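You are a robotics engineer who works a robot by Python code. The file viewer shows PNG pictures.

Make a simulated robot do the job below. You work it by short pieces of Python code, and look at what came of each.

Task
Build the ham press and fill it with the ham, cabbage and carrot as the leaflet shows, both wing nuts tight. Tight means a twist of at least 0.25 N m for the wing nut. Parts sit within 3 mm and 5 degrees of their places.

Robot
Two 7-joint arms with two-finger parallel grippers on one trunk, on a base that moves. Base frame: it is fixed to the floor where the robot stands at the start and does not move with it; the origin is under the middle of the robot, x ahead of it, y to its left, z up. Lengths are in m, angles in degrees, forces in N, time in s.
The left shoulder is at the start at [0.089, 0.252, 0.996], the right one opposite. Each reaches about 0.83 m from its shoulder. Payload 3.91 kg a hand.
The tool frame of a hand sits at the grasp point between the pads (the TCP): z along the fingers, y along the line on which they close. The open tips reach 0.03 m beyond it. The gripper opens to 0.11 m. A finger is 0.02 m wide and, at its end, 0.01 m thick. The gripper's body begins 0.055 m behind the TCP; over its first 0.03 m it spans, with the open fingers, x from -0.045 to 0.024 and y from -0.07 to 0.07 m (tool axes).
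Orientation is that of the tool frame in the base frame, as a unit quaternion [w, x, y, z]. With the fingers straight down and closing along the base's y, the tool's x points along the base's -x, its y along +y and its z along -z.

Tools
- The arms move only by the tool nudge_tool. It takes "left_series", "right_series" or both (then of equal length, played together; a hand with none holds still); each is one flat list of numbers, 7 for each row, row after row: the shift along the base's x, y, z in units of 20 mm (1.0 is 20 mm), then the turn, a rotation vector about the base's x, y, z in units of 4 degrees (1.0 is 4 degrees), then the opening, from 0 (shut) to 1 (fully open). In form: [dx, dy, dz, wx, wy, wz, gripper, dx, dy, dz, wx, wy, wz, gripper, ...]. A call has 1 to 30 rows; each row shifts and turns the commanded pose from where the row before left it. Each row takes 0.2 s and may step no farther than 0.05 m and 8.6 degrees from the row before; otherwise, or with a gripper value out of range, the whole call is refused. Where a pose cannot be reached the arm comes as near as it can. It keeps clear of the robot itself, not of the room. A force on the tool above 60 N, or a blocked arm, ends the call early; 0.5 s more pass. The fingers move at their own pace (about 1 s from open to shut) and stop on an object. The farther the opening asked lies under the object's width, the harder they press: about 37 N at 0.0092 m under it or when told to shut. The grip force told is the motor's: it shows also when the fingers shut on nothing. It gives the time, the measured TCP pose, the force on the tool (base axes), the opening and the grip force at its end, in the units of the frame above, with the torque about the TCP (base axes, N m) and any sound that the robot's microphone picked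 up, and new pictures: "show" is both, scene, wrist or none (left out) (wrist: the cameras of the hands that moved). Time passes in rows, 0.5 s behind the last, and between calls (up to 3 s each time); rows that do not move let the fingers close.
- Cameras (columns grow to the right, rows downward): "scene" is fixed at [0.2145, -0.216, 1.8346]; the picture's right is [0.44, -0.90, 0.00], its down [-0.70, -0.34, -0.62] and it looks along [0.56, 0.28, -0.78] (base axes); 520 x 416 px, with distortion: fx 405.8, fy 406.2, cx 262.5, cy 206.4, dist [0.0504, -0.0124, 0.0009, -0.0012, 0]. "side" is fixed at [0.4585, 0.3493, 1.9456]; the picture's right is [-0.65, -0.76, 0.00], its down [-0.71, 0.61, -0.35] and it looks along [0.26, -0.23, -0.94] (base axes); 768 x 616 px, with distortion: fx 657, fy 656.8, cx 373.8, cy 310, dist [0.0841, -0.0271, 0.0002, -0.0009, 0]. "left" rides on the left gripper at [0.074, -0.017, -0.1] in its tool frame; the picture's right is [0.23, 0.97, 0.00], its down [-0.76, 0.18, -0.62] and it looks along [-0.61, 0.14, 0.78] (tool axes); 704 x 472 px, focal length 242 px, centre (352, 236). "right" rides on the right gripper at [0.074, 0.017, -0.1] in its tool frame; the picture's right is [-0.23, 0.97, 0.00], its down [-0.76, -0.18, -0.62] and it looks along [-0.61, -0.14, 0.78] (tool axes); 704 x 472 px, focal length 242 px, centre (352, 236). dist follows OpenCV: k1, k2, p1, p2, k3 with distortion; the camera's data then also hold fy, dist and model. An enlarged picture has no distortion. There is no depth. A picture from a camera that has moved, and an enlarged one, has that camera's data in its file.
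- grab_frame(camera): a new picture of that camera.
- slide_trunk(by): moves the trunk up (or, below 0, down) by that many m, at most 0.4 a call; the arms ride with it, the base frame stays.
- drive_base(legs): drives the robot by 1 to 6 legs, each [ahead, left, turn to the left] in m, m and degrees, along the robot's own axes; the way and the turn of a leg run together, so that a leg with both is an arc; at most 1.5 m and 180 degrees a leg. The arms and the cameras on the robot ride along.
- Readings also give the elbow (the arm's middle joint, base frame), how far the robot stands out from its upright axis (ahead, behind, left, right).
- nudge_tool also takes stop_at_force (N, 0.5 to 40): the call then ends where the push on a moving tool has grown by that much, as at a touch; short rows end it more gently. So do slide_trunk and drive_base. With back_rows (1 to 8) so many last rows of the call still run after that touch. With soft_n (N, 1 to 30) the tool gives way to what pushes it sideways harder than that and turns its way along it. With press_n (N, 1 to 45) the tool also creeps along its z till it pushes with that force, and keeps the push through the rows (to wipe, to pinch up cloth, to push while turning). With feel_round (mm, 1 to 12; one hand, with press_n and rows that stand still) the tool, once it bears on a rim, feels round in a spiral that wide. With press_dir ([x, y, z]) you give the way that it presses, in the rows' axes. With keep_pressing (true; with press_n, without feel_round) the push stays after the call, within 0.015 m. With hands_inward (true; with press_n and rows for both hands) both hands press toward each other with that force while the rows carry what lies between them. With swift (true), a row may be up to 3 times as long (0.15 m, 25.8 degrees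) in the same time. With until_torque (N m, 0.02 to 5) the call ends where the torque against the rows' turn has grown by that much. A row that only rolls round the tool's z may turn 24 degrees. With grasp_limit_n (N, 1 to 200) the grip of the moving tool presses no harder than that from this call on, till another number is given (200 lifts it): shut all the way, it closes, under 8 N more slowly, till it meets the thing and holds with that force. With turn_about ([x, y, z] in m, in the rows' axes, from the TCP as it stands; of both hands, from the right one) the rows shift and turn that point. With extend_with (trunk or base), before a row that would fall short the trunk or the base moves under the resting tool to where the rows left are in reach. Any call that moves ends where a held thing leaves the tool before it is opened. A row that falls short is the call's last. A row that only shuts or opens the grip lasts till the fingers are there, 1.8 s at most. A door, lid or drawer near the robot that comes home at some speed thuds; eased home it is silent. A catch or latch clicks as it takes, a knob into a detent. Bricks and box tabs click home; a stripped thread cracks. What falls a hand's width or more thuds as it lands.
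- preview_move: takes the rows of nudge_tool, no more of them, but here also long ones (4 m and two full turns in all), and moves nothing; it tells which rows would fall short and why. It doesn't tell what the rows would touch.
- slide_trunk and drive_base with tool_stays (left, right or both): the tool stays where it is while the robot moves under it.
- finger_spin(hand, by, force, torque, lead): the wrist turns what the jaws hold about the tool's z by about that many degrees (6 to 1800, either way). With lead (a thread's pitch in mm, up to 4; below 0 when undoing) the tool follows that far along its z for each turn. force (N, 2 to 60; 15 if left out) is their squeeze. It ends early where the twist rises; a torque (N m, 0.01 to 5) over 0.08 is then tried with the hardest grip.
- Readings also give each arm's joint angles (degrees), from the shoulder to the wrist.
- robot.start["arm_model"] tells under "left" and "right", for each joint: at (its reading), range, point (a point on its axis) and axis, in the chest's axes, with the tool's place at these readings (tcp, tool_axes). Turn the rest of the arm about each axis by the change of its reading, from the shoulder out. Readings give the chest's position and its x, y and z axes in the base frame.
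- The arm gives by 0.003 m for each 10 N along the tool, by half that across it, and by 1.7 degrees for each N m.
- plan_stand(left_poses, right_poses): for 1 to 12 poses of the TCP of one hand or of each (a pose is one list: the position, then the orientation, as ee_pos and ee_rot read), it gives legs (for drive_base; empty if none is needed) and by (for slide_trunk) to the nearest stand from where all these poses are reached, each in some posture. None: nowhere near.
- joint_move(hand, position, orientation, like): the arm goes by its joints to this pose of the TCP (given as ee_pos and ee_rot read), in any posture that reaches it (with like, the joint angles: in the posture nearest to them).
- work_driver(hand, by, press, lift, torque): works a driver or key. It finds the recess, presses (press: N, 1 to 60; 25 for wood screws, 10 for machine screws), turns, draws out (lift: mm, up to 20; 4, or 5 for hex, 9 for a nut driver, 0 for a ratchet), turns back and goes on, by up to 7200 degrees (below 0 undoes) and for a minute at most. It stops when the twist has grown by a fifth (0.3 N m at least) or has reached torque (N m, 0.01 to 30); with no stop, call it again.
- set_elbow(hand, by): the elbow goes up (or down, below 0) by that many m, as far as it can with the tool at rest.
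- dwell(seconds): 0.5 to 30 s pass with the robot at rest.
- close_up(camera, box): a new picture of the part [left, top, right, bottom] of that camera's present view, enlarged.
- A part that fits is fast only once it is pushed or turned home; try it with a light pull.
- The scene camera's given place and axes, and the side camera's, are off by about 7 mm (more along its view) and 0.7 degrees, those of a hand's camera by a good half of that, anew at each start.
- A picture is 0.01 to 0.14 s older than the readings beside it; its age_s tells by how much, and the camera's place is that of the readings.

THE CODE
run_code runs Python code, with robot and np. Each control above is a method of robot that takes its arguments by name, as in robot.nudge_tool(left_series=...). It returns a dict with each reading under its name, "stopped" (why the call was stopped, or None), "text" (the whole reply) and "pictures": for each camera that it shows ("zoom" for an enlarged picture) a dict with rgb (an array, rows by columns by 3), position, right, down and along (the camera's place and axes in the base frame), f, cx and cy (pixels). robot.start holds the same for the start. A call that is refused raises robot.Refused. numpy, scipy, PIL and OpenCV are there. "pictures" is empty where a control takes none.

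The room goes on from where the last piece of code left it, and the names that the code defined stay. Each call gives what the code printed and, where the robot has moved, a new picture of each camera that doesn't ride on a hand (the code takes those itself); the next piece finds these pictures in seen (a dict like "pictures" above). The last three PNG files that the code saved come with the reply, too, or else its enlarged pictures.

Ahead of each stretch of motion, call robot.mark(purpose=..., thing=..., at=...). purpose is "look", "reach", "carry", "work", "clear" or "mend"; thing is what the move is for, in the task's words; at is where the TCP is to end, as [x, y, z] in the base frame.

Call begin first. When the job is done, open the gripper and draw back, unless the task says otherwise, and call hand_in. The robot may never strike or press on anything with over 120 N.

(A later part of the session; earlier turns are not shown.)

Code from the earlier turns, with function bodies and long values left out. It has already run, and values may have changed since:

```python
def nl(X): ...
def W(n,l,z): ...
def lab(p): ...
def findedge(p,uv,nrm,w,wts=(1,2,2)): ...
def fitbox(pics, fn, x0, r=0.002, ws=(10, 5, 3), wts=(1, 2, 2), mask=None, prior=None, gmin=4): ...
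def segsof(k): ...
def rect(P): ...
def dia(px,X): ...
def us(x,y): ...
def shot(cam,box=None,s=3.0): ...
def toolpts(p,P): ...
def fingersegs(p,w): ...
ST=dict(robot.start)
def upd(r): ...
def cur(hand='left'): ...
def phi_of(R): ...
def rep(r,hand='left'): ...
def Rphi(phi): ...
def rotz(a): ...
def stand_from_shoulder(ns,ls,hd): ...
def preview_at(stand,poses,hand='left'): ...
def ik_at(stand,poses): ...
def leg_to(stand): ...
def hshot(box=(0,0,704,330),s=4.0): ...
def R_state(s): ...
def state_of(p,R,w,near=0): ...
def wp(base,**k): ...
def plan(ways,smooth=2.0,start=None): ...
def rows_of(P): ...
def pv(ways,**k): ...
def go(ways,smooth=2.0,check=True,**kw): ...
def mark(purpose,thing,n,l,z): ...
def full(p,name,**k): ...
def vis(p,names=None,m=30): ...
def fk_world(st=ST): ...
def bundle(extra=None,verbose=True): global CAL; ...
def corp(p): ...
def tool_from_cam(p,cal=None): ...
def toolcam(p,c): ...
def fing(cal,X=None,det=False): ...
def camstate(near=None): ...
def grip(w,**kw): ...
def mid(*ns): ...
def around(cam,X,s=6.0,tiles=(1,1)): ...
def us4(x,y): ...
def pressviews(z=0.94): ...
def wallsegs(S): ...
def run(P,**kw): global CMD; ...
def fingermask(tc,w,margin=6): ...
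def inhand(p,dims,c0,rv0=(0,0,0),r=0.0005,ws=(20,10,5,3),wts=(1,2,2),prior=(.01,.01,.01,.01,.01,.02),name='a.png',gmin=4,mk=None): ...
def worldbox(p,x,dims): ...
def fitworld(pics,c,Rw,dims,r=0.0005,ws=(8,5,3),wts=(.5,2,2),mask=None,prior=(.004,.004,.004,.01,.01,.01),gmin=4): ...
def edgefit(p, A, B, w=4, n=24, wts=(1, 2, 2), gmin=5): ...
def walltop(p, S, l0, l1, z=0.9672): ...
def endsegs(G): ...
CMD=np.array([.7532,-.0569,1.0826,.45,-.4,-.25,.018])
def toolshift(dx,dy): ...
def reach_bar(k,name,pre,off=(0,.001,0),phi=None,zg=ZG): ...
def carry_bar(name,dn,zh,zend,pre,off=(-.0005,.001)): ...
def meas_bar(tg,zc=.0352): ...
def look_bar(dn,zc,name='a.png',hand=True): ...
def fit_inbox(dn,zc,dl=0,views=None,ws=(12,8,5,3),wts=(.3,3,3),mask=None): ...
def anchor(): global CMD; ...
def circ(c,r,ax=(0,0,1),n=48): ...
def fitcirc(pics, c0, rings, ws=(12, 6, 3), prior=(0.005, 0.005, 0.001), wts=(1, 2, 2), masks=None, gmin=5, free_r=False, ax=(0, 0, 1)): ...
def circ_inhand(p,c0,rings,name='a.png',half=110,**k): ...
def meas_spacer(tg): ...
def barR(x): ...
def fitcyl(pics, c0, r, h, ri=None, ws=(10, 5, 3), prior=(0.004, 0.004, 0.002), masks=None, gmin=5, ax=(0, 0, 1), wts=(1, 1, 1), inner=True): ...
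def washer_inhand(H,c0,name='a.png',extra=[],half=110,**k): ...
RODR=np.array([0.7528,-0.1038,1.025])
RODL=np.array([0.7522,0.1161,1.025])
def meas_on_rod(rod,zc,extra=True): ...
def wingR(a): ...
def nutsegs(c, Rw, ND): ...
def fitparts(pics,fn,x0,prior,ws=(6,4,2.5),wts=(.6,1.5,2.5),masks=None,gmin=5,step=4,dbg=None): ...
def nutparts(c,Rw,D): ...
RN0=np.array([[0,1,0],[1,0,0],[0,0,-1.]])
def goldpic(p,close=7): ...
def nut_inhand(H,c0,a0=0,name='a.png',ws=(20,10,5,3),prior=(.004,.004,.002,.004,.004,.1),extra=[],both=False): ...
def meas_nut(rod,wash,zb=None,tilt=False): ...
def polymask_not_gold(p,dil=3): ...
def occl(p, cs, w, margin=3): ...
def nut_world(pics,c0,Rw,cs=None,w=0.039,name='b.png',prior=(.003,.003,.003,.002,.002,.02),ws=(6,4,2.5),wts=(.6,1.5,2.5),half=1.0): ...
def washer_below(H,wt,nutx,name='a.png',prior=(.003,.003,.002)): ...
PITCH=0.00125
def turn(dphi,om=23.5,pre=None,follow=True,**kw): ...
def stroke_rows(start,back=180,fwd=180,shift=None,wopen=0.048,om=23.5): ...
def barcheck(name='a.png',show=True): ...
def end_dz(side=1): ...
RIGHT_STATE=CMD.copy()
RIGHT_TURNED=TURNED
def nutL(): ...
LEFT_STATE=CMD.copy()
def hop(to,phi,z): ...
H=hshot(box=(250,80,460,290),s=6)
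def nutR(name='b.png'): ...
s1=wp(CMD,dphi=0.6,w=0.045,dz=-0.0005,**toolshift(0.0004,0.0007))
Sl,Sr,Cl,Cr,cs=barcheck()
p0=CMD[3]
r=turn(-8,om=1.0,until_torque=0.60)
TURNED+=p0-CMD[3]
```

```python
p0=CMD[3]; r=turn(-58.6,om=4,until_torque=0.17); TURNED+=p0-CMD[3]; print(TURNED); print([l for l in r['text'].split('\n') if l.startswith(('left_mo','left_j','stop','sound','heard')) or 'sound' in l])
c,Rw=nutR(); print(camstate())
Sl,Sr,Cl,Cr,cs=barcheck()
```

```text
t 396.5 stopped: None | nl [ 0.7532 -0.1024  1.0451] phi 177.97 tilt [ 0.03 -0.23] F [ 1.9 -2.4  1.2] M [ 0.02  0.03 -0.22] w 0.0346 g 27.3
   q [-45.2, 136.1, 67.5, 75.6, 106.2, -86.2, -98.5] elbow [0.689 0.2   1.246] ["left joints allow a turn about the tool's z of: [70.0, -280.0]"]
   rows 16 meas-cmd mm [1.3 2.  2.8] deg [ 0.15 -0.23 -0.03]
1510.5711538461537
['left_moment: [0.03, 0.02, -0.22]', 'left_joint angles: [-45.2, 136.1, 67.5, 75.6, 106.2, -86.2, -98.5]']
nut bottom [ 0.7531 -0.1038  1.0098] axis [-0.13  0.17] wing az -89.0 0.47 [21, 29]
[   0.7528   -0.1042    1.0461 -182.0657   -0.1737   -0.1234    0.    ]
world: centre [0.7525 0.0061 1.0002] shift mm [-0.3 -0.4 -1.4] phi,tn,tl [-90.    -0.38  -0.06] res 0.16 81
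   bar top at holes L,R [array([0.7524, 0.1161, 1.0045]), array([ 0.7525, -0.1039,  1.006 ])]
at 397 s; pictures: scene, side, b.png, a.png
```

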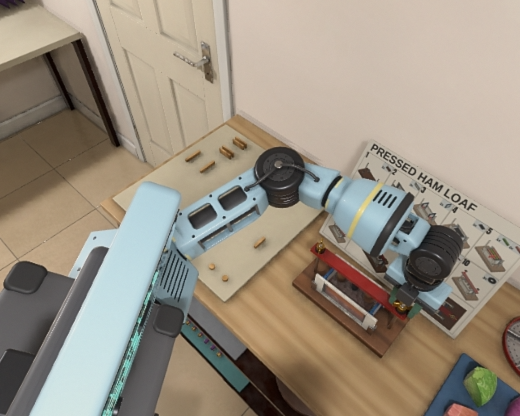

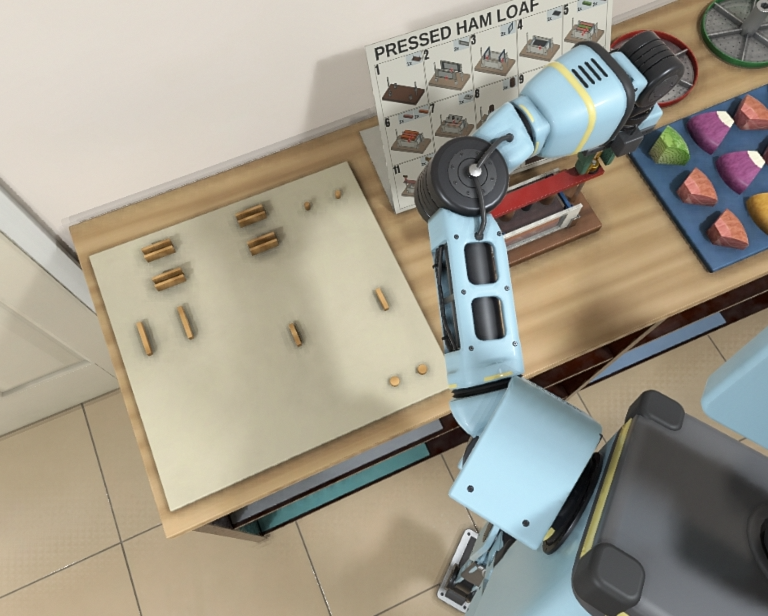

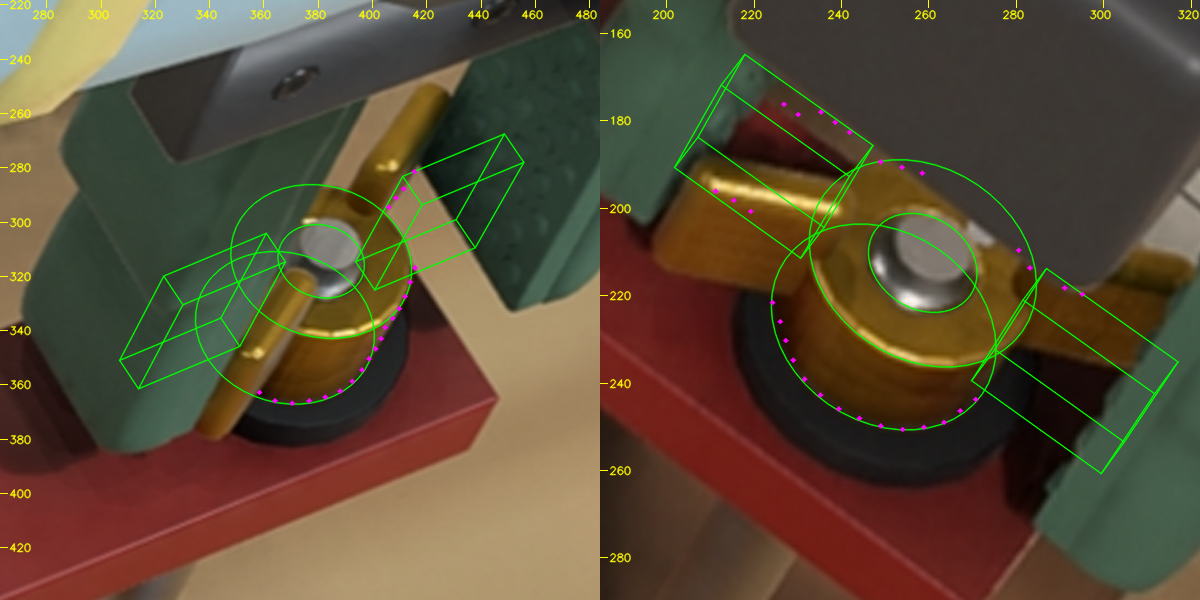

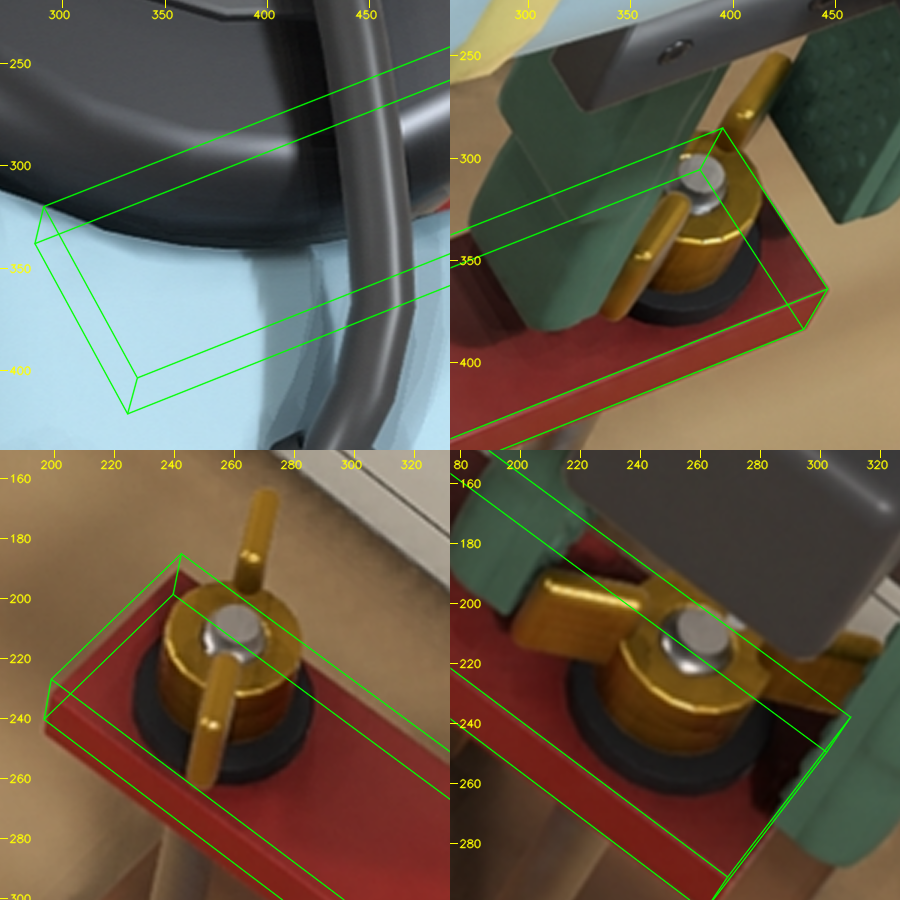

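```python
S=around('side',W(*RODR)); C=around('scene',W(*RODR)); cs=camstate()
c,Rw=nut_world([S,C],W(0.7530,-0.1038,1.0098),wingR(-55),cs,w=0.0346,prior=(.0002,.0002,.003,.002,.002,.3),name=None,ws=(8,5,3))
mark('clear','wing nut',CMD[0],CMD[1],CMD[2])
grip(0.050)
S=around('side',W(*RODR)); C=around('scene',W(*RODR)); cs=camstate()
c,Rw=nut_world([S,C],c,Rw,cs,w=0.05,prior=(.0002,.0002,.003,.002,.002,.3),ws=(8,5,3))
H=hshot(box=(250,80,460,290),s=6)
x=nut_inhand(H,[0,0,.0340],a0=-(np.degrees(np.arctan2(*nl(Rw[:,0])[1::-1]))-(cs[3]+90)),prior=(.004,.004,.001,.004,.004,.2),both=True)
print(cs,CMD)
```

```text
nut bottom [ 0.753  -0.1038  1.0099] axis [0. 0.] wing az -59.9 0.31 [26, 37]
t 397.1 stopped: None | nl [ 0.7524 -0.1023  1.0458] phi 178.33 tilt [ 0.13 -0.1 ] F [-0.  -0.3  0.1] M [ 0.01  0.   -0.03] w 0.0496 g 0.0
   q [-45.2, 135.9, 67.4, 75.9, 106.2, -86.2, -98.2] elbow [0.691 0.201 1.245] ["left joints allow a turn about the tool's z of: [70.0, -280.0]"]
   rows 1 meas-cmd mm [0.5 2.1 3.5] deg [ 0.5  -0.1  -0.13]
nut bottom [ 0.7531 -0.1038  1.0098] axis [0.01 0.  ] wing az -59.8 0.35 [41, 52]
nut bottom in tool mm [ 0.55  1.77 34.47] rot [ -0.01   0.78 -32.24] 0.26 98
[   0.7534   -0.1004    1.0457 -181.7857   -0.1237   -0.1517    0.05  ] [   0.7519   -0.1044    1.0423 -182.1712    0.        0.        0.05  ]
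at 397 s; pictures: scene, side, b.png, a.png
```

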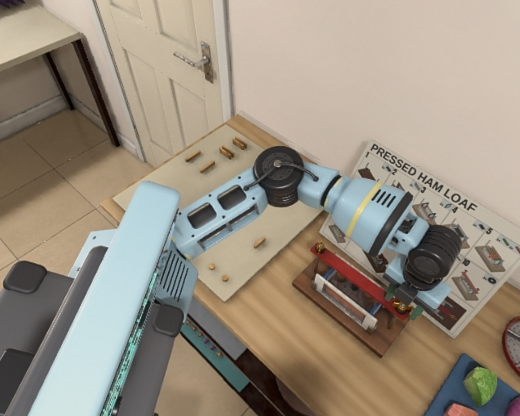

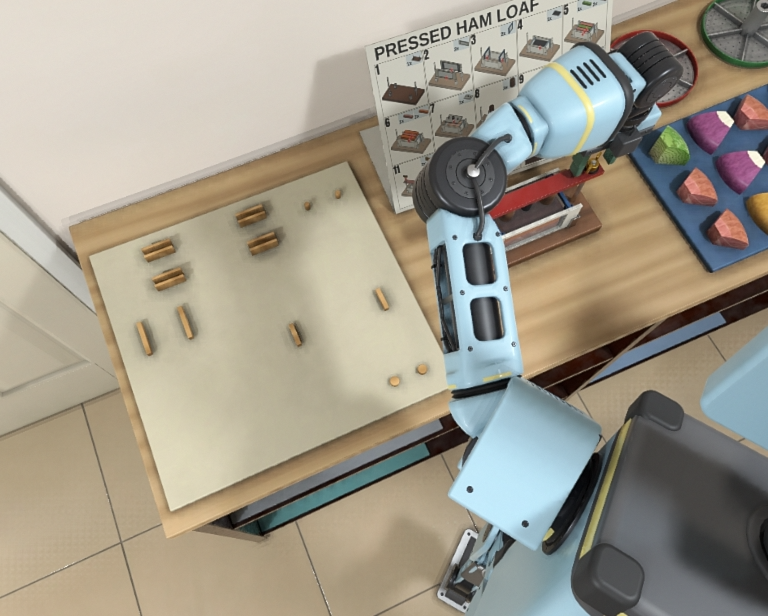

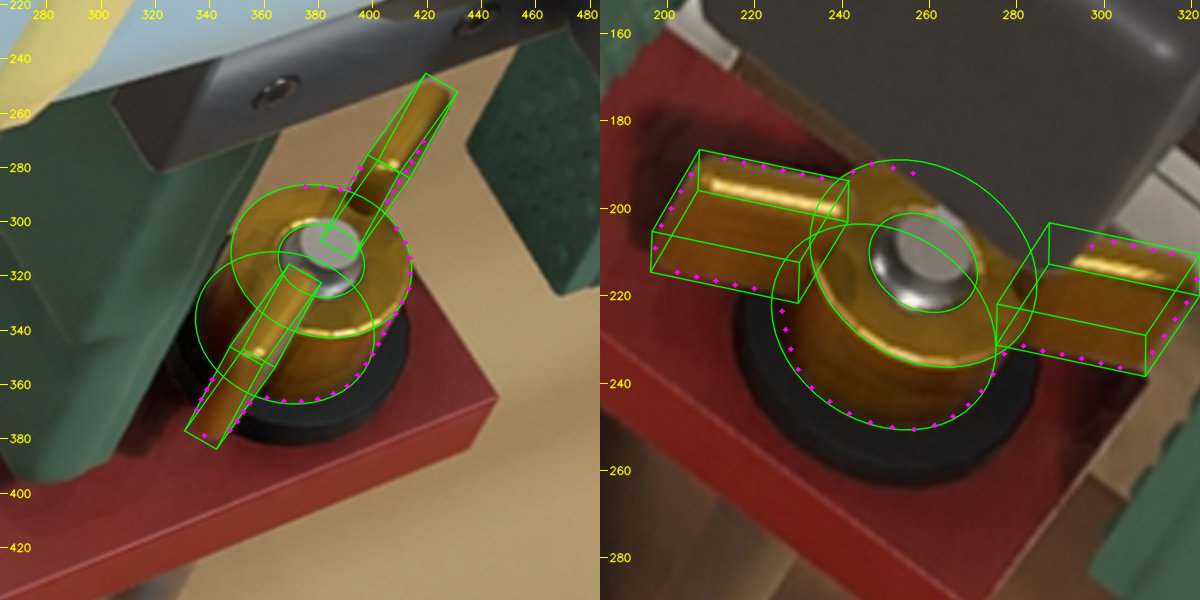

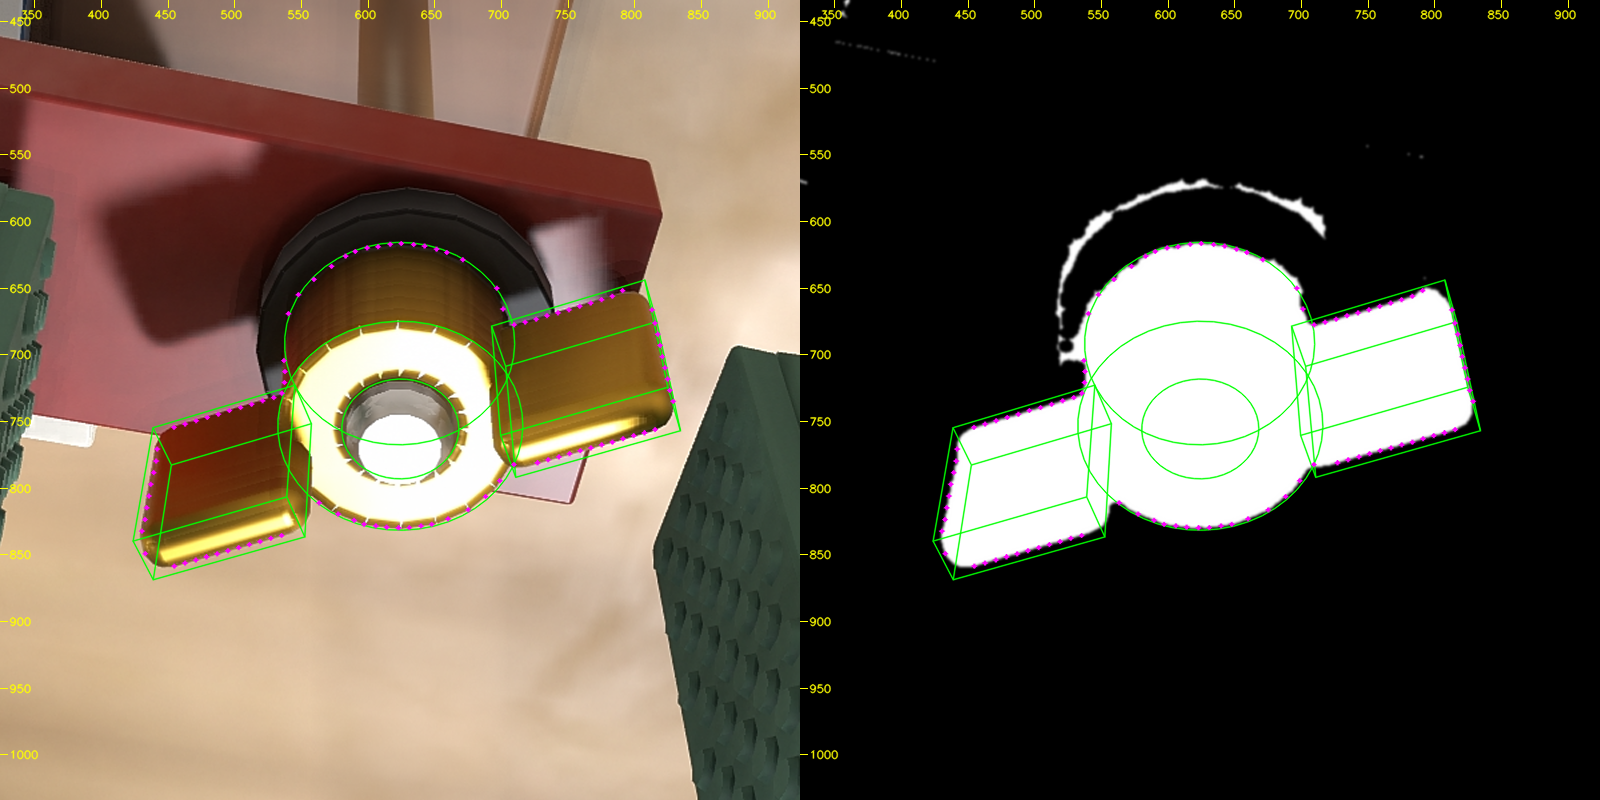

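```python
azR=-59.8
mark('work','wing nut',RODR[0],RODR[1],1.044)
sh=toolshift(0.0003,0.0019)
P=np.r_[[CMD],[wp(CMD,**sh)]]; P=np.r_[P,plan([dict(phi=azR-25-0.4,om=23)],1.0,start=P[-1])[1:]]; P=np.r_[P,[wp(P[-1],w=0.027)]]
run(P)
H=hshot(box=(250,80,460,290),s=6)
x=nut_inhand(H,[0.0002,-0.0002,.0342],a0=65,prior=(.004,.004,.001,.004,.004,.2),both=True); print(camstate())
```

```text
t 399.6 stopped: None | nl [ 0.7538 -0.1047  1.0459] phi -84.73 tilt [0.22 0.13] F [0.4 0.7 0.1] M [-0.02 -0.01  0.01] w 0.0265 g 0.1
   q [-41.1, 138.1, 60.0, 75.0, 110.8, -83.1, -2.5] elbow [0.681 0.196 1.262] ["left joints allow a turn about the tool's z of: [170.0, -180.0]"]
   rows 8 meas-cmd mm [1.7 1.6 3.6] deg [ 0.47  0.13 -0.22]
nut bottom in tool mm [ 1.86 -0.79 33.85] rot [ 0.    0.53 64.55] 0.55 83
[  0.7536  -0.1055   1.0464 -84.7946   0.172   -0.2812   0.027 ]
at 400 s; pictures: scene, side, a.png
```

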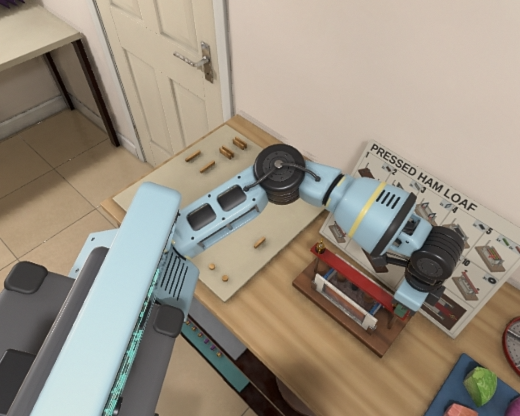

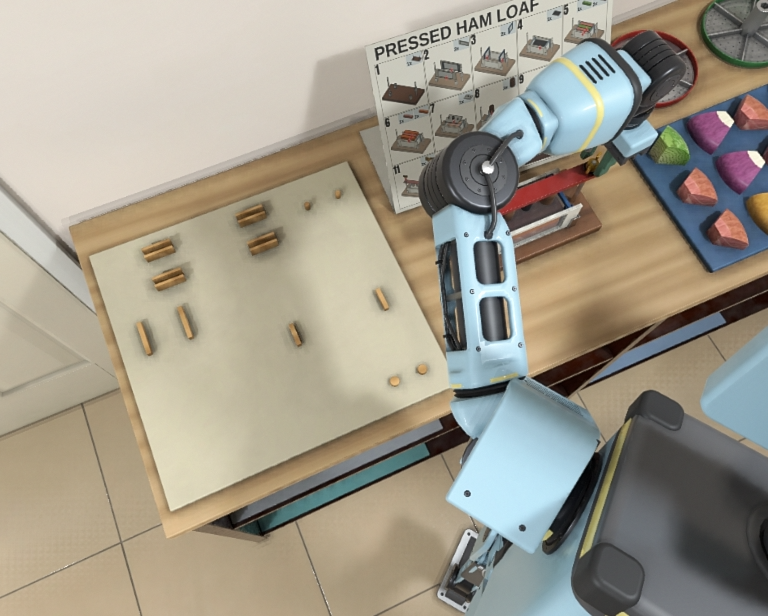

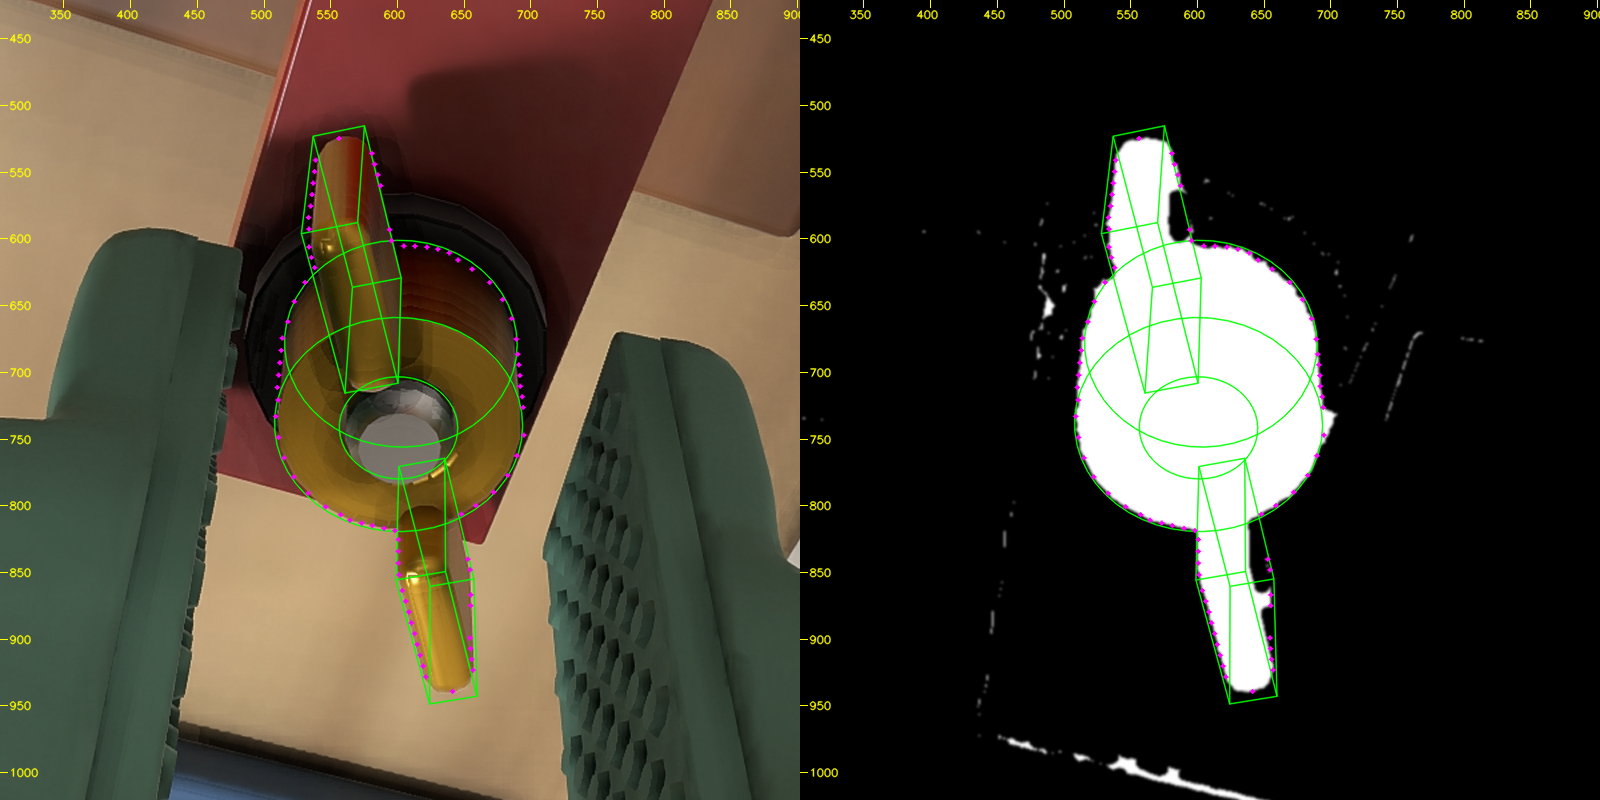

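```python
s1=wp(CMD,**toolshift(0.0013,-0.0005))
run(np.array([CMD,s1,wp(s1,w=0.0)]),grasp_limit_n=200)
m0=ST['left_moment'][2]
r=turn(-32,om=3,until_torque=0.50); print([l for l in r['text'].split('\n') if l.startswith(('left_mo','left_j','stop','sound','heard')) or 'sound' in l])
S=around('side',W(*RODR)); C=around('scene',W(*RODR)); cs=camstate(); print(cs)
H=hshot(box=(250,80,460,290),s=6)
x=nut_inhand(H,[0.0002,-0.0002,.0342],a0=63,prior=(.002,.002,.001,.004,.004,.2),both=True)
azR=cs[3]+90-np.degrees(x[5]); print('wing az',azR)
```

```text
t 400.3 stopped: None | nl [ 0.7528 -0.1024  1.0454] phi -84.66 tilt [0.48 0.1 ] F [ 2.5 -0.7  0. ] M [-0.06 -0.04  0.  ] w 0.016 g 37.0
   q [-40.9, 137.8, 59.9, 75.6, 110.6, -82.9, -2.1] elbow [0.687 0.198 1.262] ["left joints allow a turn about the tool's z of: [170.0, -180.0]"]
   rows 2 meas-cmd mm [1.4 2.7 3.1] deg [ 0.54  0.1  -0.48]
t 402.3 stopped: stopped in row 4 (left hand): the torque grew by the amount asked; the commanded pose is now the measured one | nl [ 0.7529 -0.1025  1.0454] phi -92.02 tilt [0.28 0.36] F [1.6 0.8 1. ] M [0.05 0.06 0.06] w 0.0161 g 36.8
   q [-41.2, 138.0, 60.3, 75.2, 110.6, -83.4, -9.6] elbow [0.681 0.195 1.262] ["left joints allow a turn about the tool's z of: [160.0, -190.0]", 'stopped in row 4 (left hand): the torque grew by the amount asked; the commanded pose is now the measured one']
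   rows 12 meas-cmd mm [1.4 2.6 3.1] deg [ 0.02  0.36 -0.28]
['left_moment: [0.06, 0.04, 0.06]', 'left_joint angles: [-41.2, 138.0, 60.3, 75.2, 110.6, -83.4, -9.6]', 'stopped in row 4 (left hand): the torque grew by the amount asked; the commanded pose is now the measured one']
[  0.7532  -0.1035   1.0467 -92.005    0.3482  -0.3449   0.    ]
nut bottom in tool mm [ 0.8  -0.44 33.51] rot [-0.01 -0.   57.71] 0.64 47
wing az -59.71412650834382
at 402 s; pictures: scene, side, a.png
```

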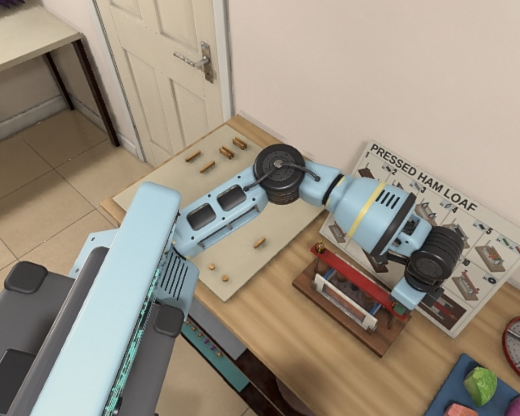

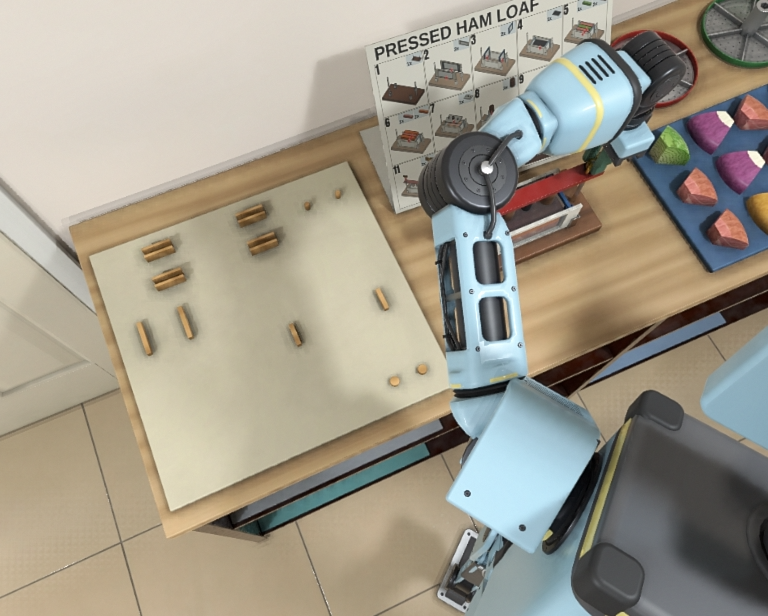

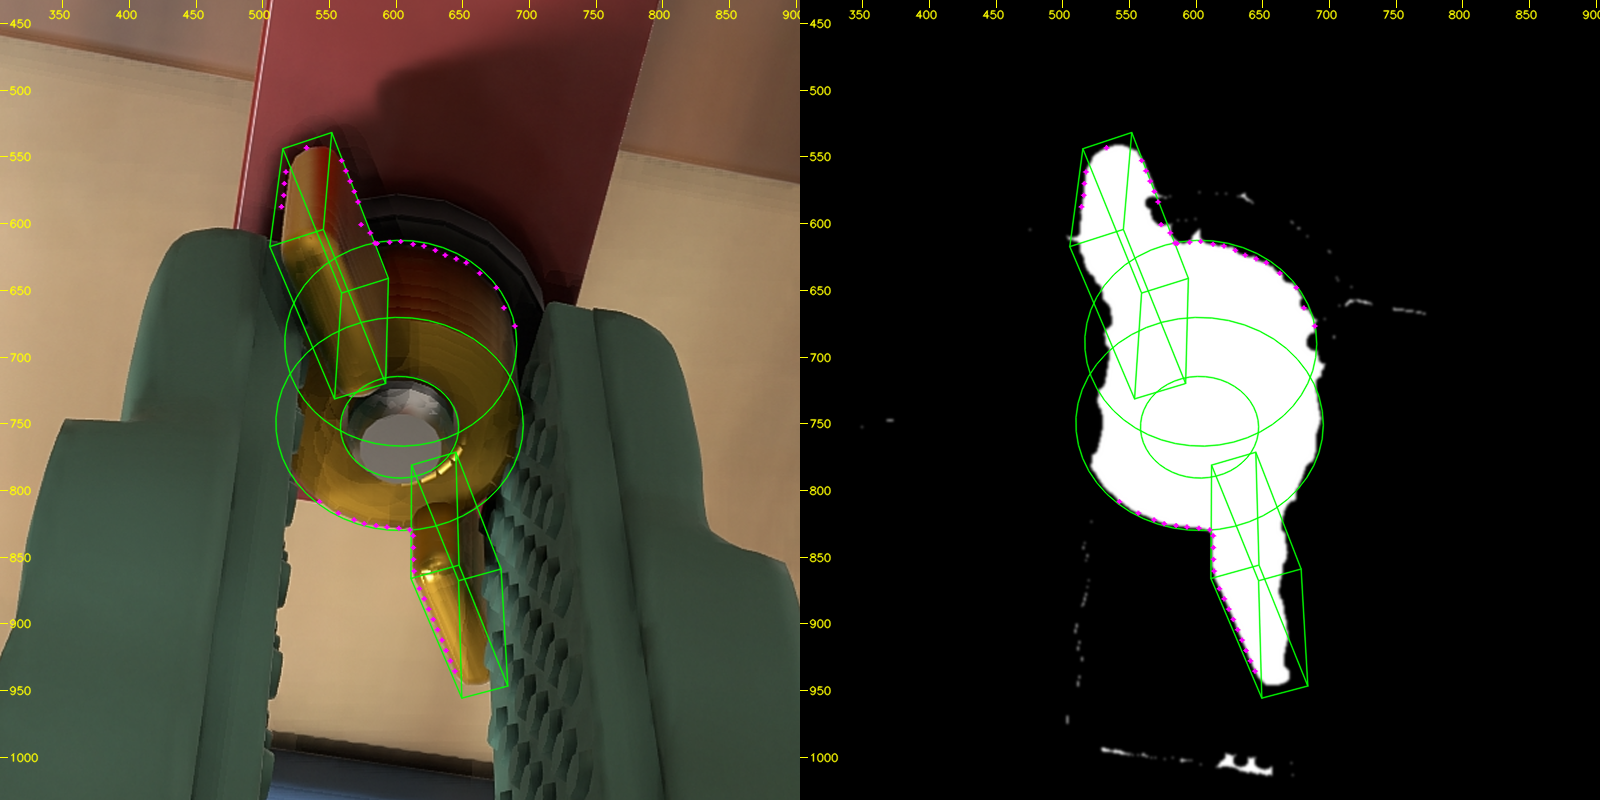

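```python
print(CMD)
mark('clear','wing nut',CMD[0],CMD[1],1.085)
grip(0.032)
mark('reach','wing nut',RODL[0],RODL[1],1.044)
go([dict(z=1.072,dphi=10,t=2,w=0.034),dict(z=1.088,dl=0.02,dphi=10),dict(n=0.7508,l=0.0943,phi=-8),dict(l=0.1143,z=1.078,phi=0),dict(z=1.070,phi=2.1,t=1),dict(z=1.0425,v=0.014)],smooth=1.5)
H=hshot(box=(250,80,460,290),s=6); cs=camstate()
x=nut_inhand(H,[0.0002,-0.0002,.0342],a0=65,prior=(.004,.004,.001,.004,.004,.2),both=True,ws=(28,14,7,3)); print(cs,'wing az',cs[3]+90-np.degrees(x[5]))
Sl,Sr,Cl,Cr,cs=barcheck(name='b.png')
```

```text
[  0.7515  -0.1051   1.0423 -92.0364   0.       0.       0.    ]
t 403.1 stopped: None | nl [ 0.7528 -0.1025  1.0455] phi -92.34 tilt [0.3 0.2] F [ 0.4  0.2 -0.8] M [ 0.02 -0.02 -0.01] w 0.0324 g 0.1
   q [-41.2, 138.0, 60.3, 75.3, 110.5, -83.4, -10.0] elbow [0.687 0.194 1.263] ["left joints allow a turn about the tool's z of: [160.0, -190.0]"]
   rows 1 meas-cmd mm [1.3 2.6 3.2] deg [-0.3  0.2 -0.3]
t 406.9 stopped: None | nl [0.7511 0.1159 1.0459] phi 1.46 tilt [-0.49  0.15] F [-0.   0.4 -0.1] M [ 0.01  0.   -0.01] w 0.0333 g 0.1
   q [-12.9, 99.9, 43.6, 109.5, 100.0, -93.4, 83.0] elbow [0.68  0.414 1.211] ["left joints allow a turn about the tool's z of: [250.0, -90.0]"]
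   rows 17 meas-cmd mm [0.3 1.6 3.4] deg [-0.64  0.15  0.49]
nut bottom in tool mm [-0.06  0.27 33.81] rot [ 0.03 -0.03 64.83] 0.74 80
[0.7502 0.1168 1.0441 1.518  0.1684 0.5969 0.034 ] wing az 26.690668538033393
world: centre [0.7521 0.0061 1.0011] shift mm [-0.7 -0.4 -0.5] phi,tn,tl [-89.79   0.01  -0.05] res 0.13 77
   bar top at holes L,R [array([0.7517, 0.1161, 1.0061]), array([ 0.7525, -0.1039,  1.0061])]
at 407 s; pictures: scene, side, a.png, b.png
```

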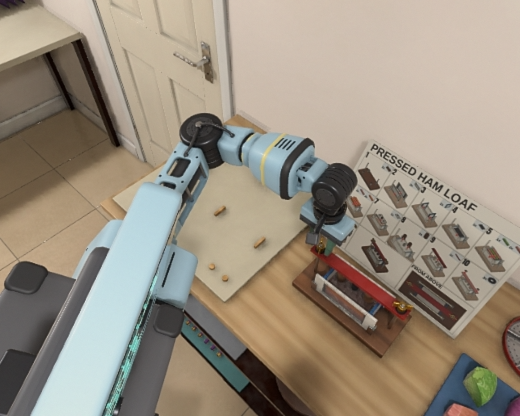

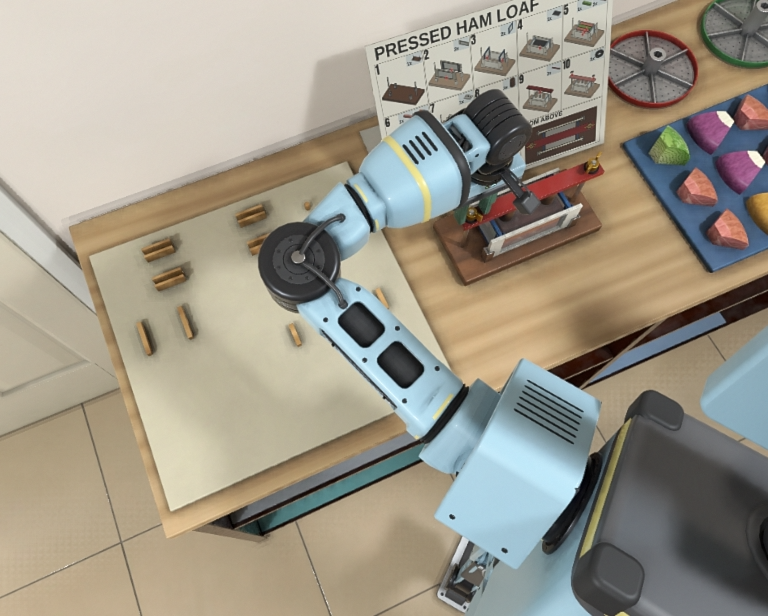

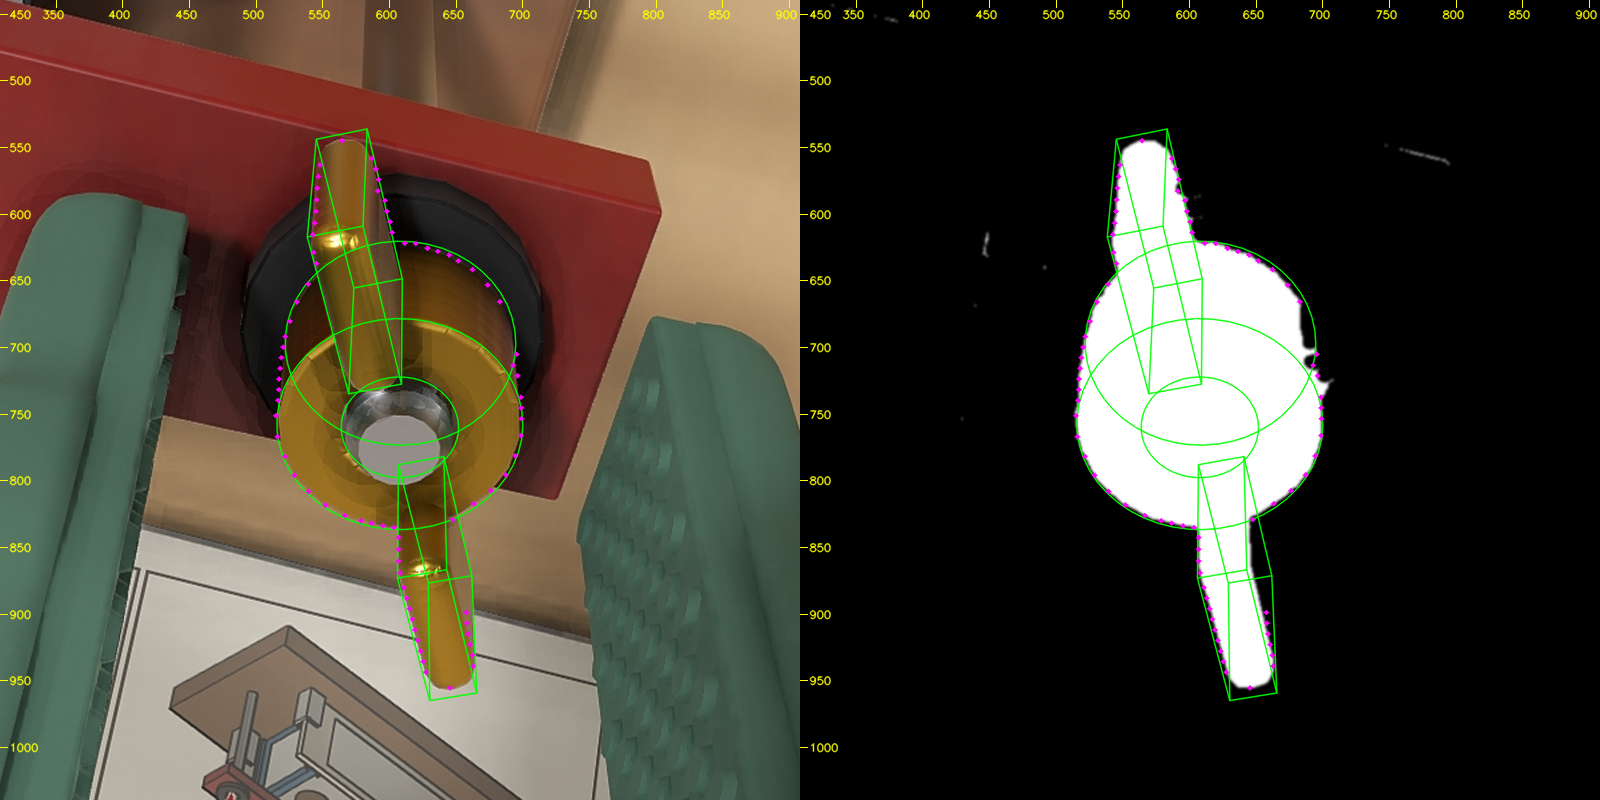

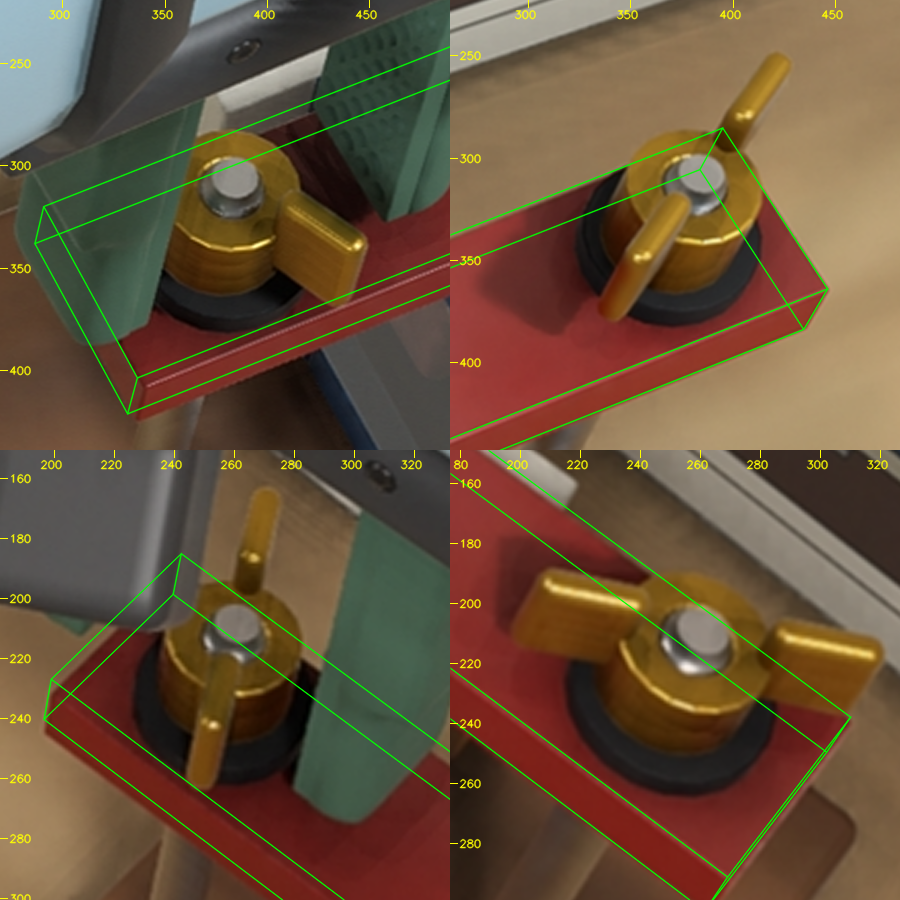

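```python
s1=wp(CMD,dtl=-0.5,w=0.026,**toolshift(-0.0001,0.0004))
run(np.array([CMD,s1,wp(s1,w=0.0)]))
mark('work','wing nut',RODL[0],RODL[1],1.043)
r=turn(-112,om=4,until_torque=0.45); print([l for l in r['text'].split('\n') if l.startswith(('left_mo','left_j','stop','sound','heard')) or 'sound' in l])
cs=camstate(); print(cs)
H=hshot(box=(250,80,460,290),s=6)
x=nut_inhand(H,[0.0002,-0.0002,.0342],a0=59,prior=(.002,.002,.001,.004,.004,.2),both=True)
azL=cs[3]+90-np.degrees(x[5]); print('wing az',azL)
Sl,Sr,Cl,Cr,cs=barcheck(name='b.png')
```

```text
t 407.5 stopped: None | nl [0.7513 0.1165 1.0459] phi 1.68 tilt [0.32 0.17] F [-1.1 -0.6 -0.3] M [-0.   -0.02  0.13] w 0.0159 g 37.1
   q [-12.6, 99.7, 43.5, 110.0, 99.2, -93.5, 83.4] elbow [0.678 0.416 1.214] ["left joints allow a turn about the tool's z of: [250.0, -90.0]"]
   rows 2 meas-cmd mm [0.4 1.8 3.4] deg [-0.41  0.17  0.18]
t 411.3 stopped: stopped in row 13 (left hand): the torque grew by the amount asked; the commanded pose is now the measured one | nl [0.7513 0.1165 1.046 ] phi -40.80 tilt [0.52 0.24] F [-1.1  0.6  0.1] M [-0.01  0.08  0.11] w 0.0167 g 36.8
   q [-15.2, 99.3, 46.4, 110.2, 98.7, -94.0, 41.1] elbow [0.679 0.419 1.212] ["left joints allow a turn about the tool's z of: [210.0, -130.0]", 'stopped in row 13 (left hand): the torque grew by the amount asked; the commanded pose is now the measured one']
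   rows 29 meas-cmd mm [0.4 1.8 3.6] deg [-0.1   0.24 -0.02]
['left_moment: [0.01, 0.08, 0.11]', 'left_joint angles: [-15.2, 99.3, 46.4, 110.2, 98.7, -94.0, 41.1]', 'stopped in row 13 (left hand): the torque grew by the amount asked; the commanded pose is now the measured one']
[  0.7508   0.1162   1.0459 -40.71     0.1669  -0.2354   0.    ]
nut bottom in tool mm [ 0.58 -0.24 33.96] rot [ 0.03  0.   58.25] 0.75 50
wing az -8.963912288650235
world: centre [0.752 0.006 1.001] shift mm [-0.8 -0.5 -0.6] phi,tn,tl [-89.72   0.03  -0.06] res 0.15 87
   bar top at holes L,R [array([0.7514, 0.116 , 1.0061]), array([ 0.7525, -0.104 ,  1.006 ])]
at 414 s; pictures: scene, side, a.png, b.png
```

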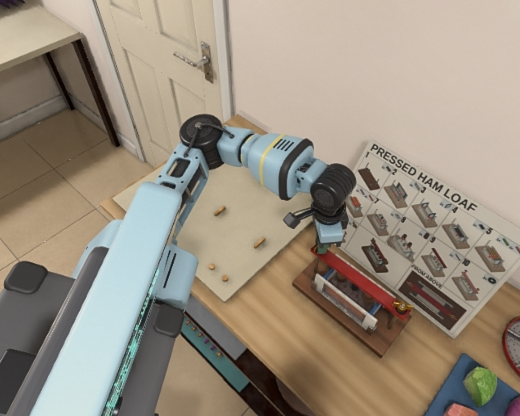

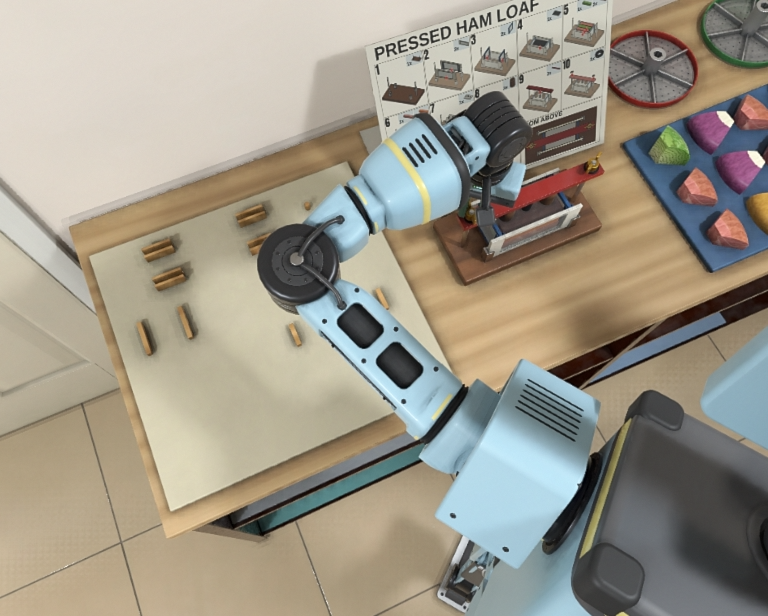

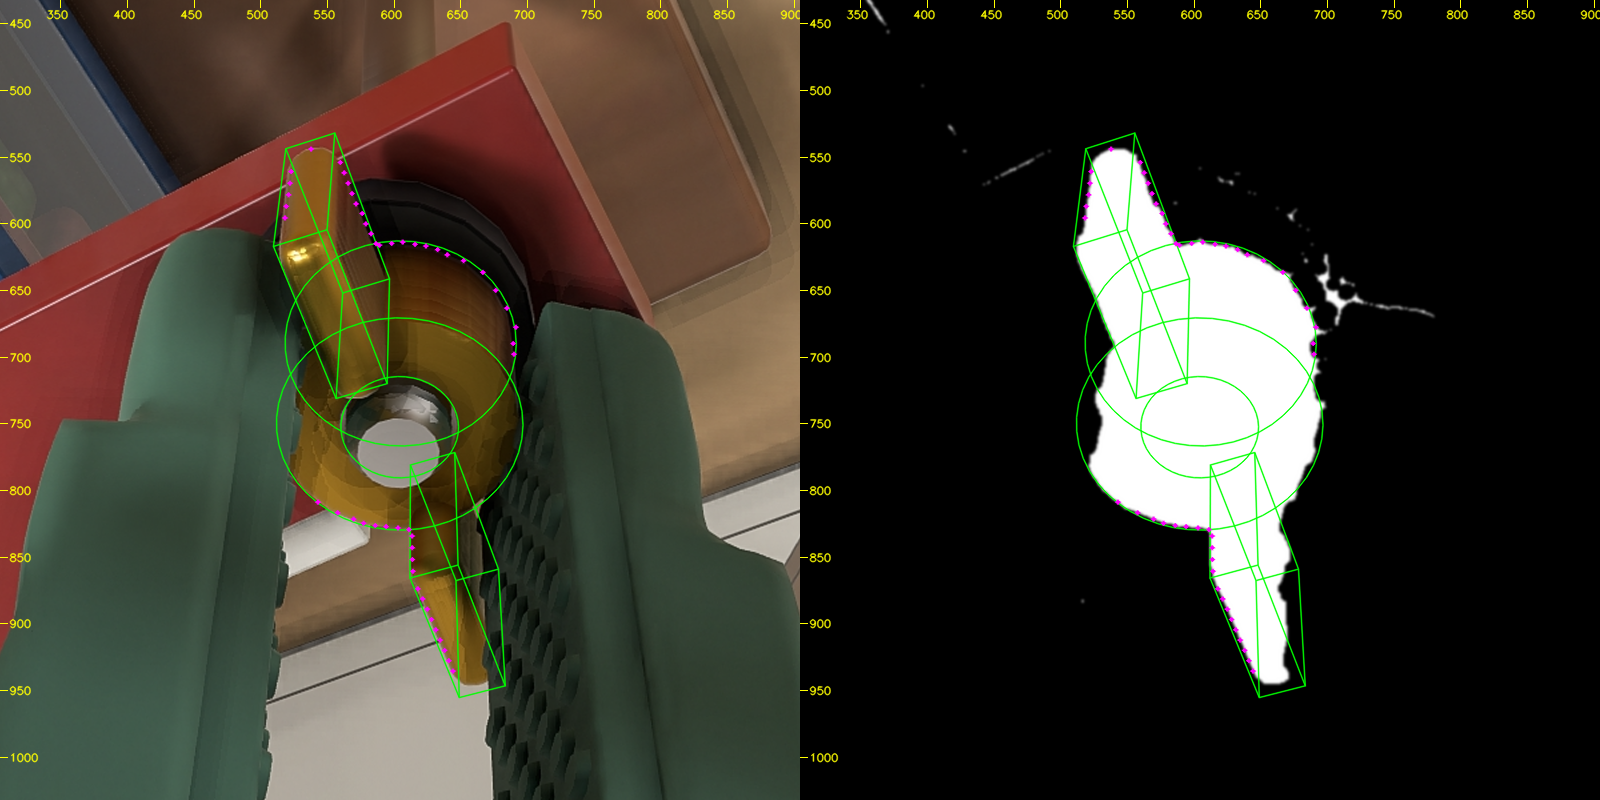

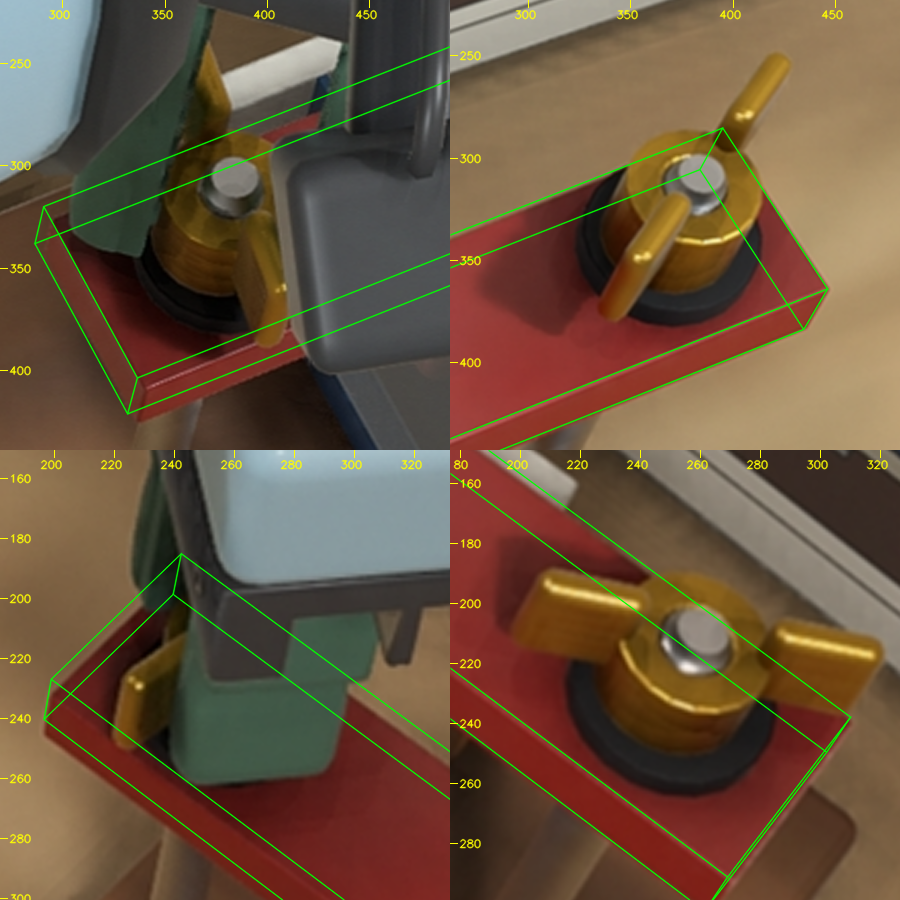

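```python
r=run(np.array([CMD,wp(CMD,dphi=-0.5),wp(CMD,dphi=-1.0)]))
cs=camstate(); H=hshot(box=(250,80,460,290),s=6)
x=nut_inhand(H,[0.0005,-0.0002,.034],a0=58,prior=(.002,.002,.001,.004,.004,.2),name=None)
print('wing az',cs[3]+90-np.degrees(x[5]),'before',azL)
```

```text
t 417.7 stopped: None | nl [0.7501 0.1174 1.045 ] phi -41.21 tilt [0.36 0.04] F [-1.4 -1.3 -0.5] M [-0.03 -0.08  0.49] w 0.0167 g 37.2
   q [-15.1, 99.2, 46.4, 110.2, 98.7, -94.0, 40.7] elbow [0.678 0.415 1.209] ["left joints allow a turn about the tool's z of: [210.0, -130.0]"]
   rows 2 meas-cmd mm [-0.7  2.7  2.6] deg [0.49 0.04 0.14]
nut bottom in tool mm [ 0.87 -0.51 33.6 ] rot [ 1.34  0.02 58.12] 0.53 51
wing az -9.441417517204208 before -8.963912288650235
at 419 s; pictures: scene, side, 1271_zoom.png, 1272_zoom.png, 1273_zoom.png
```

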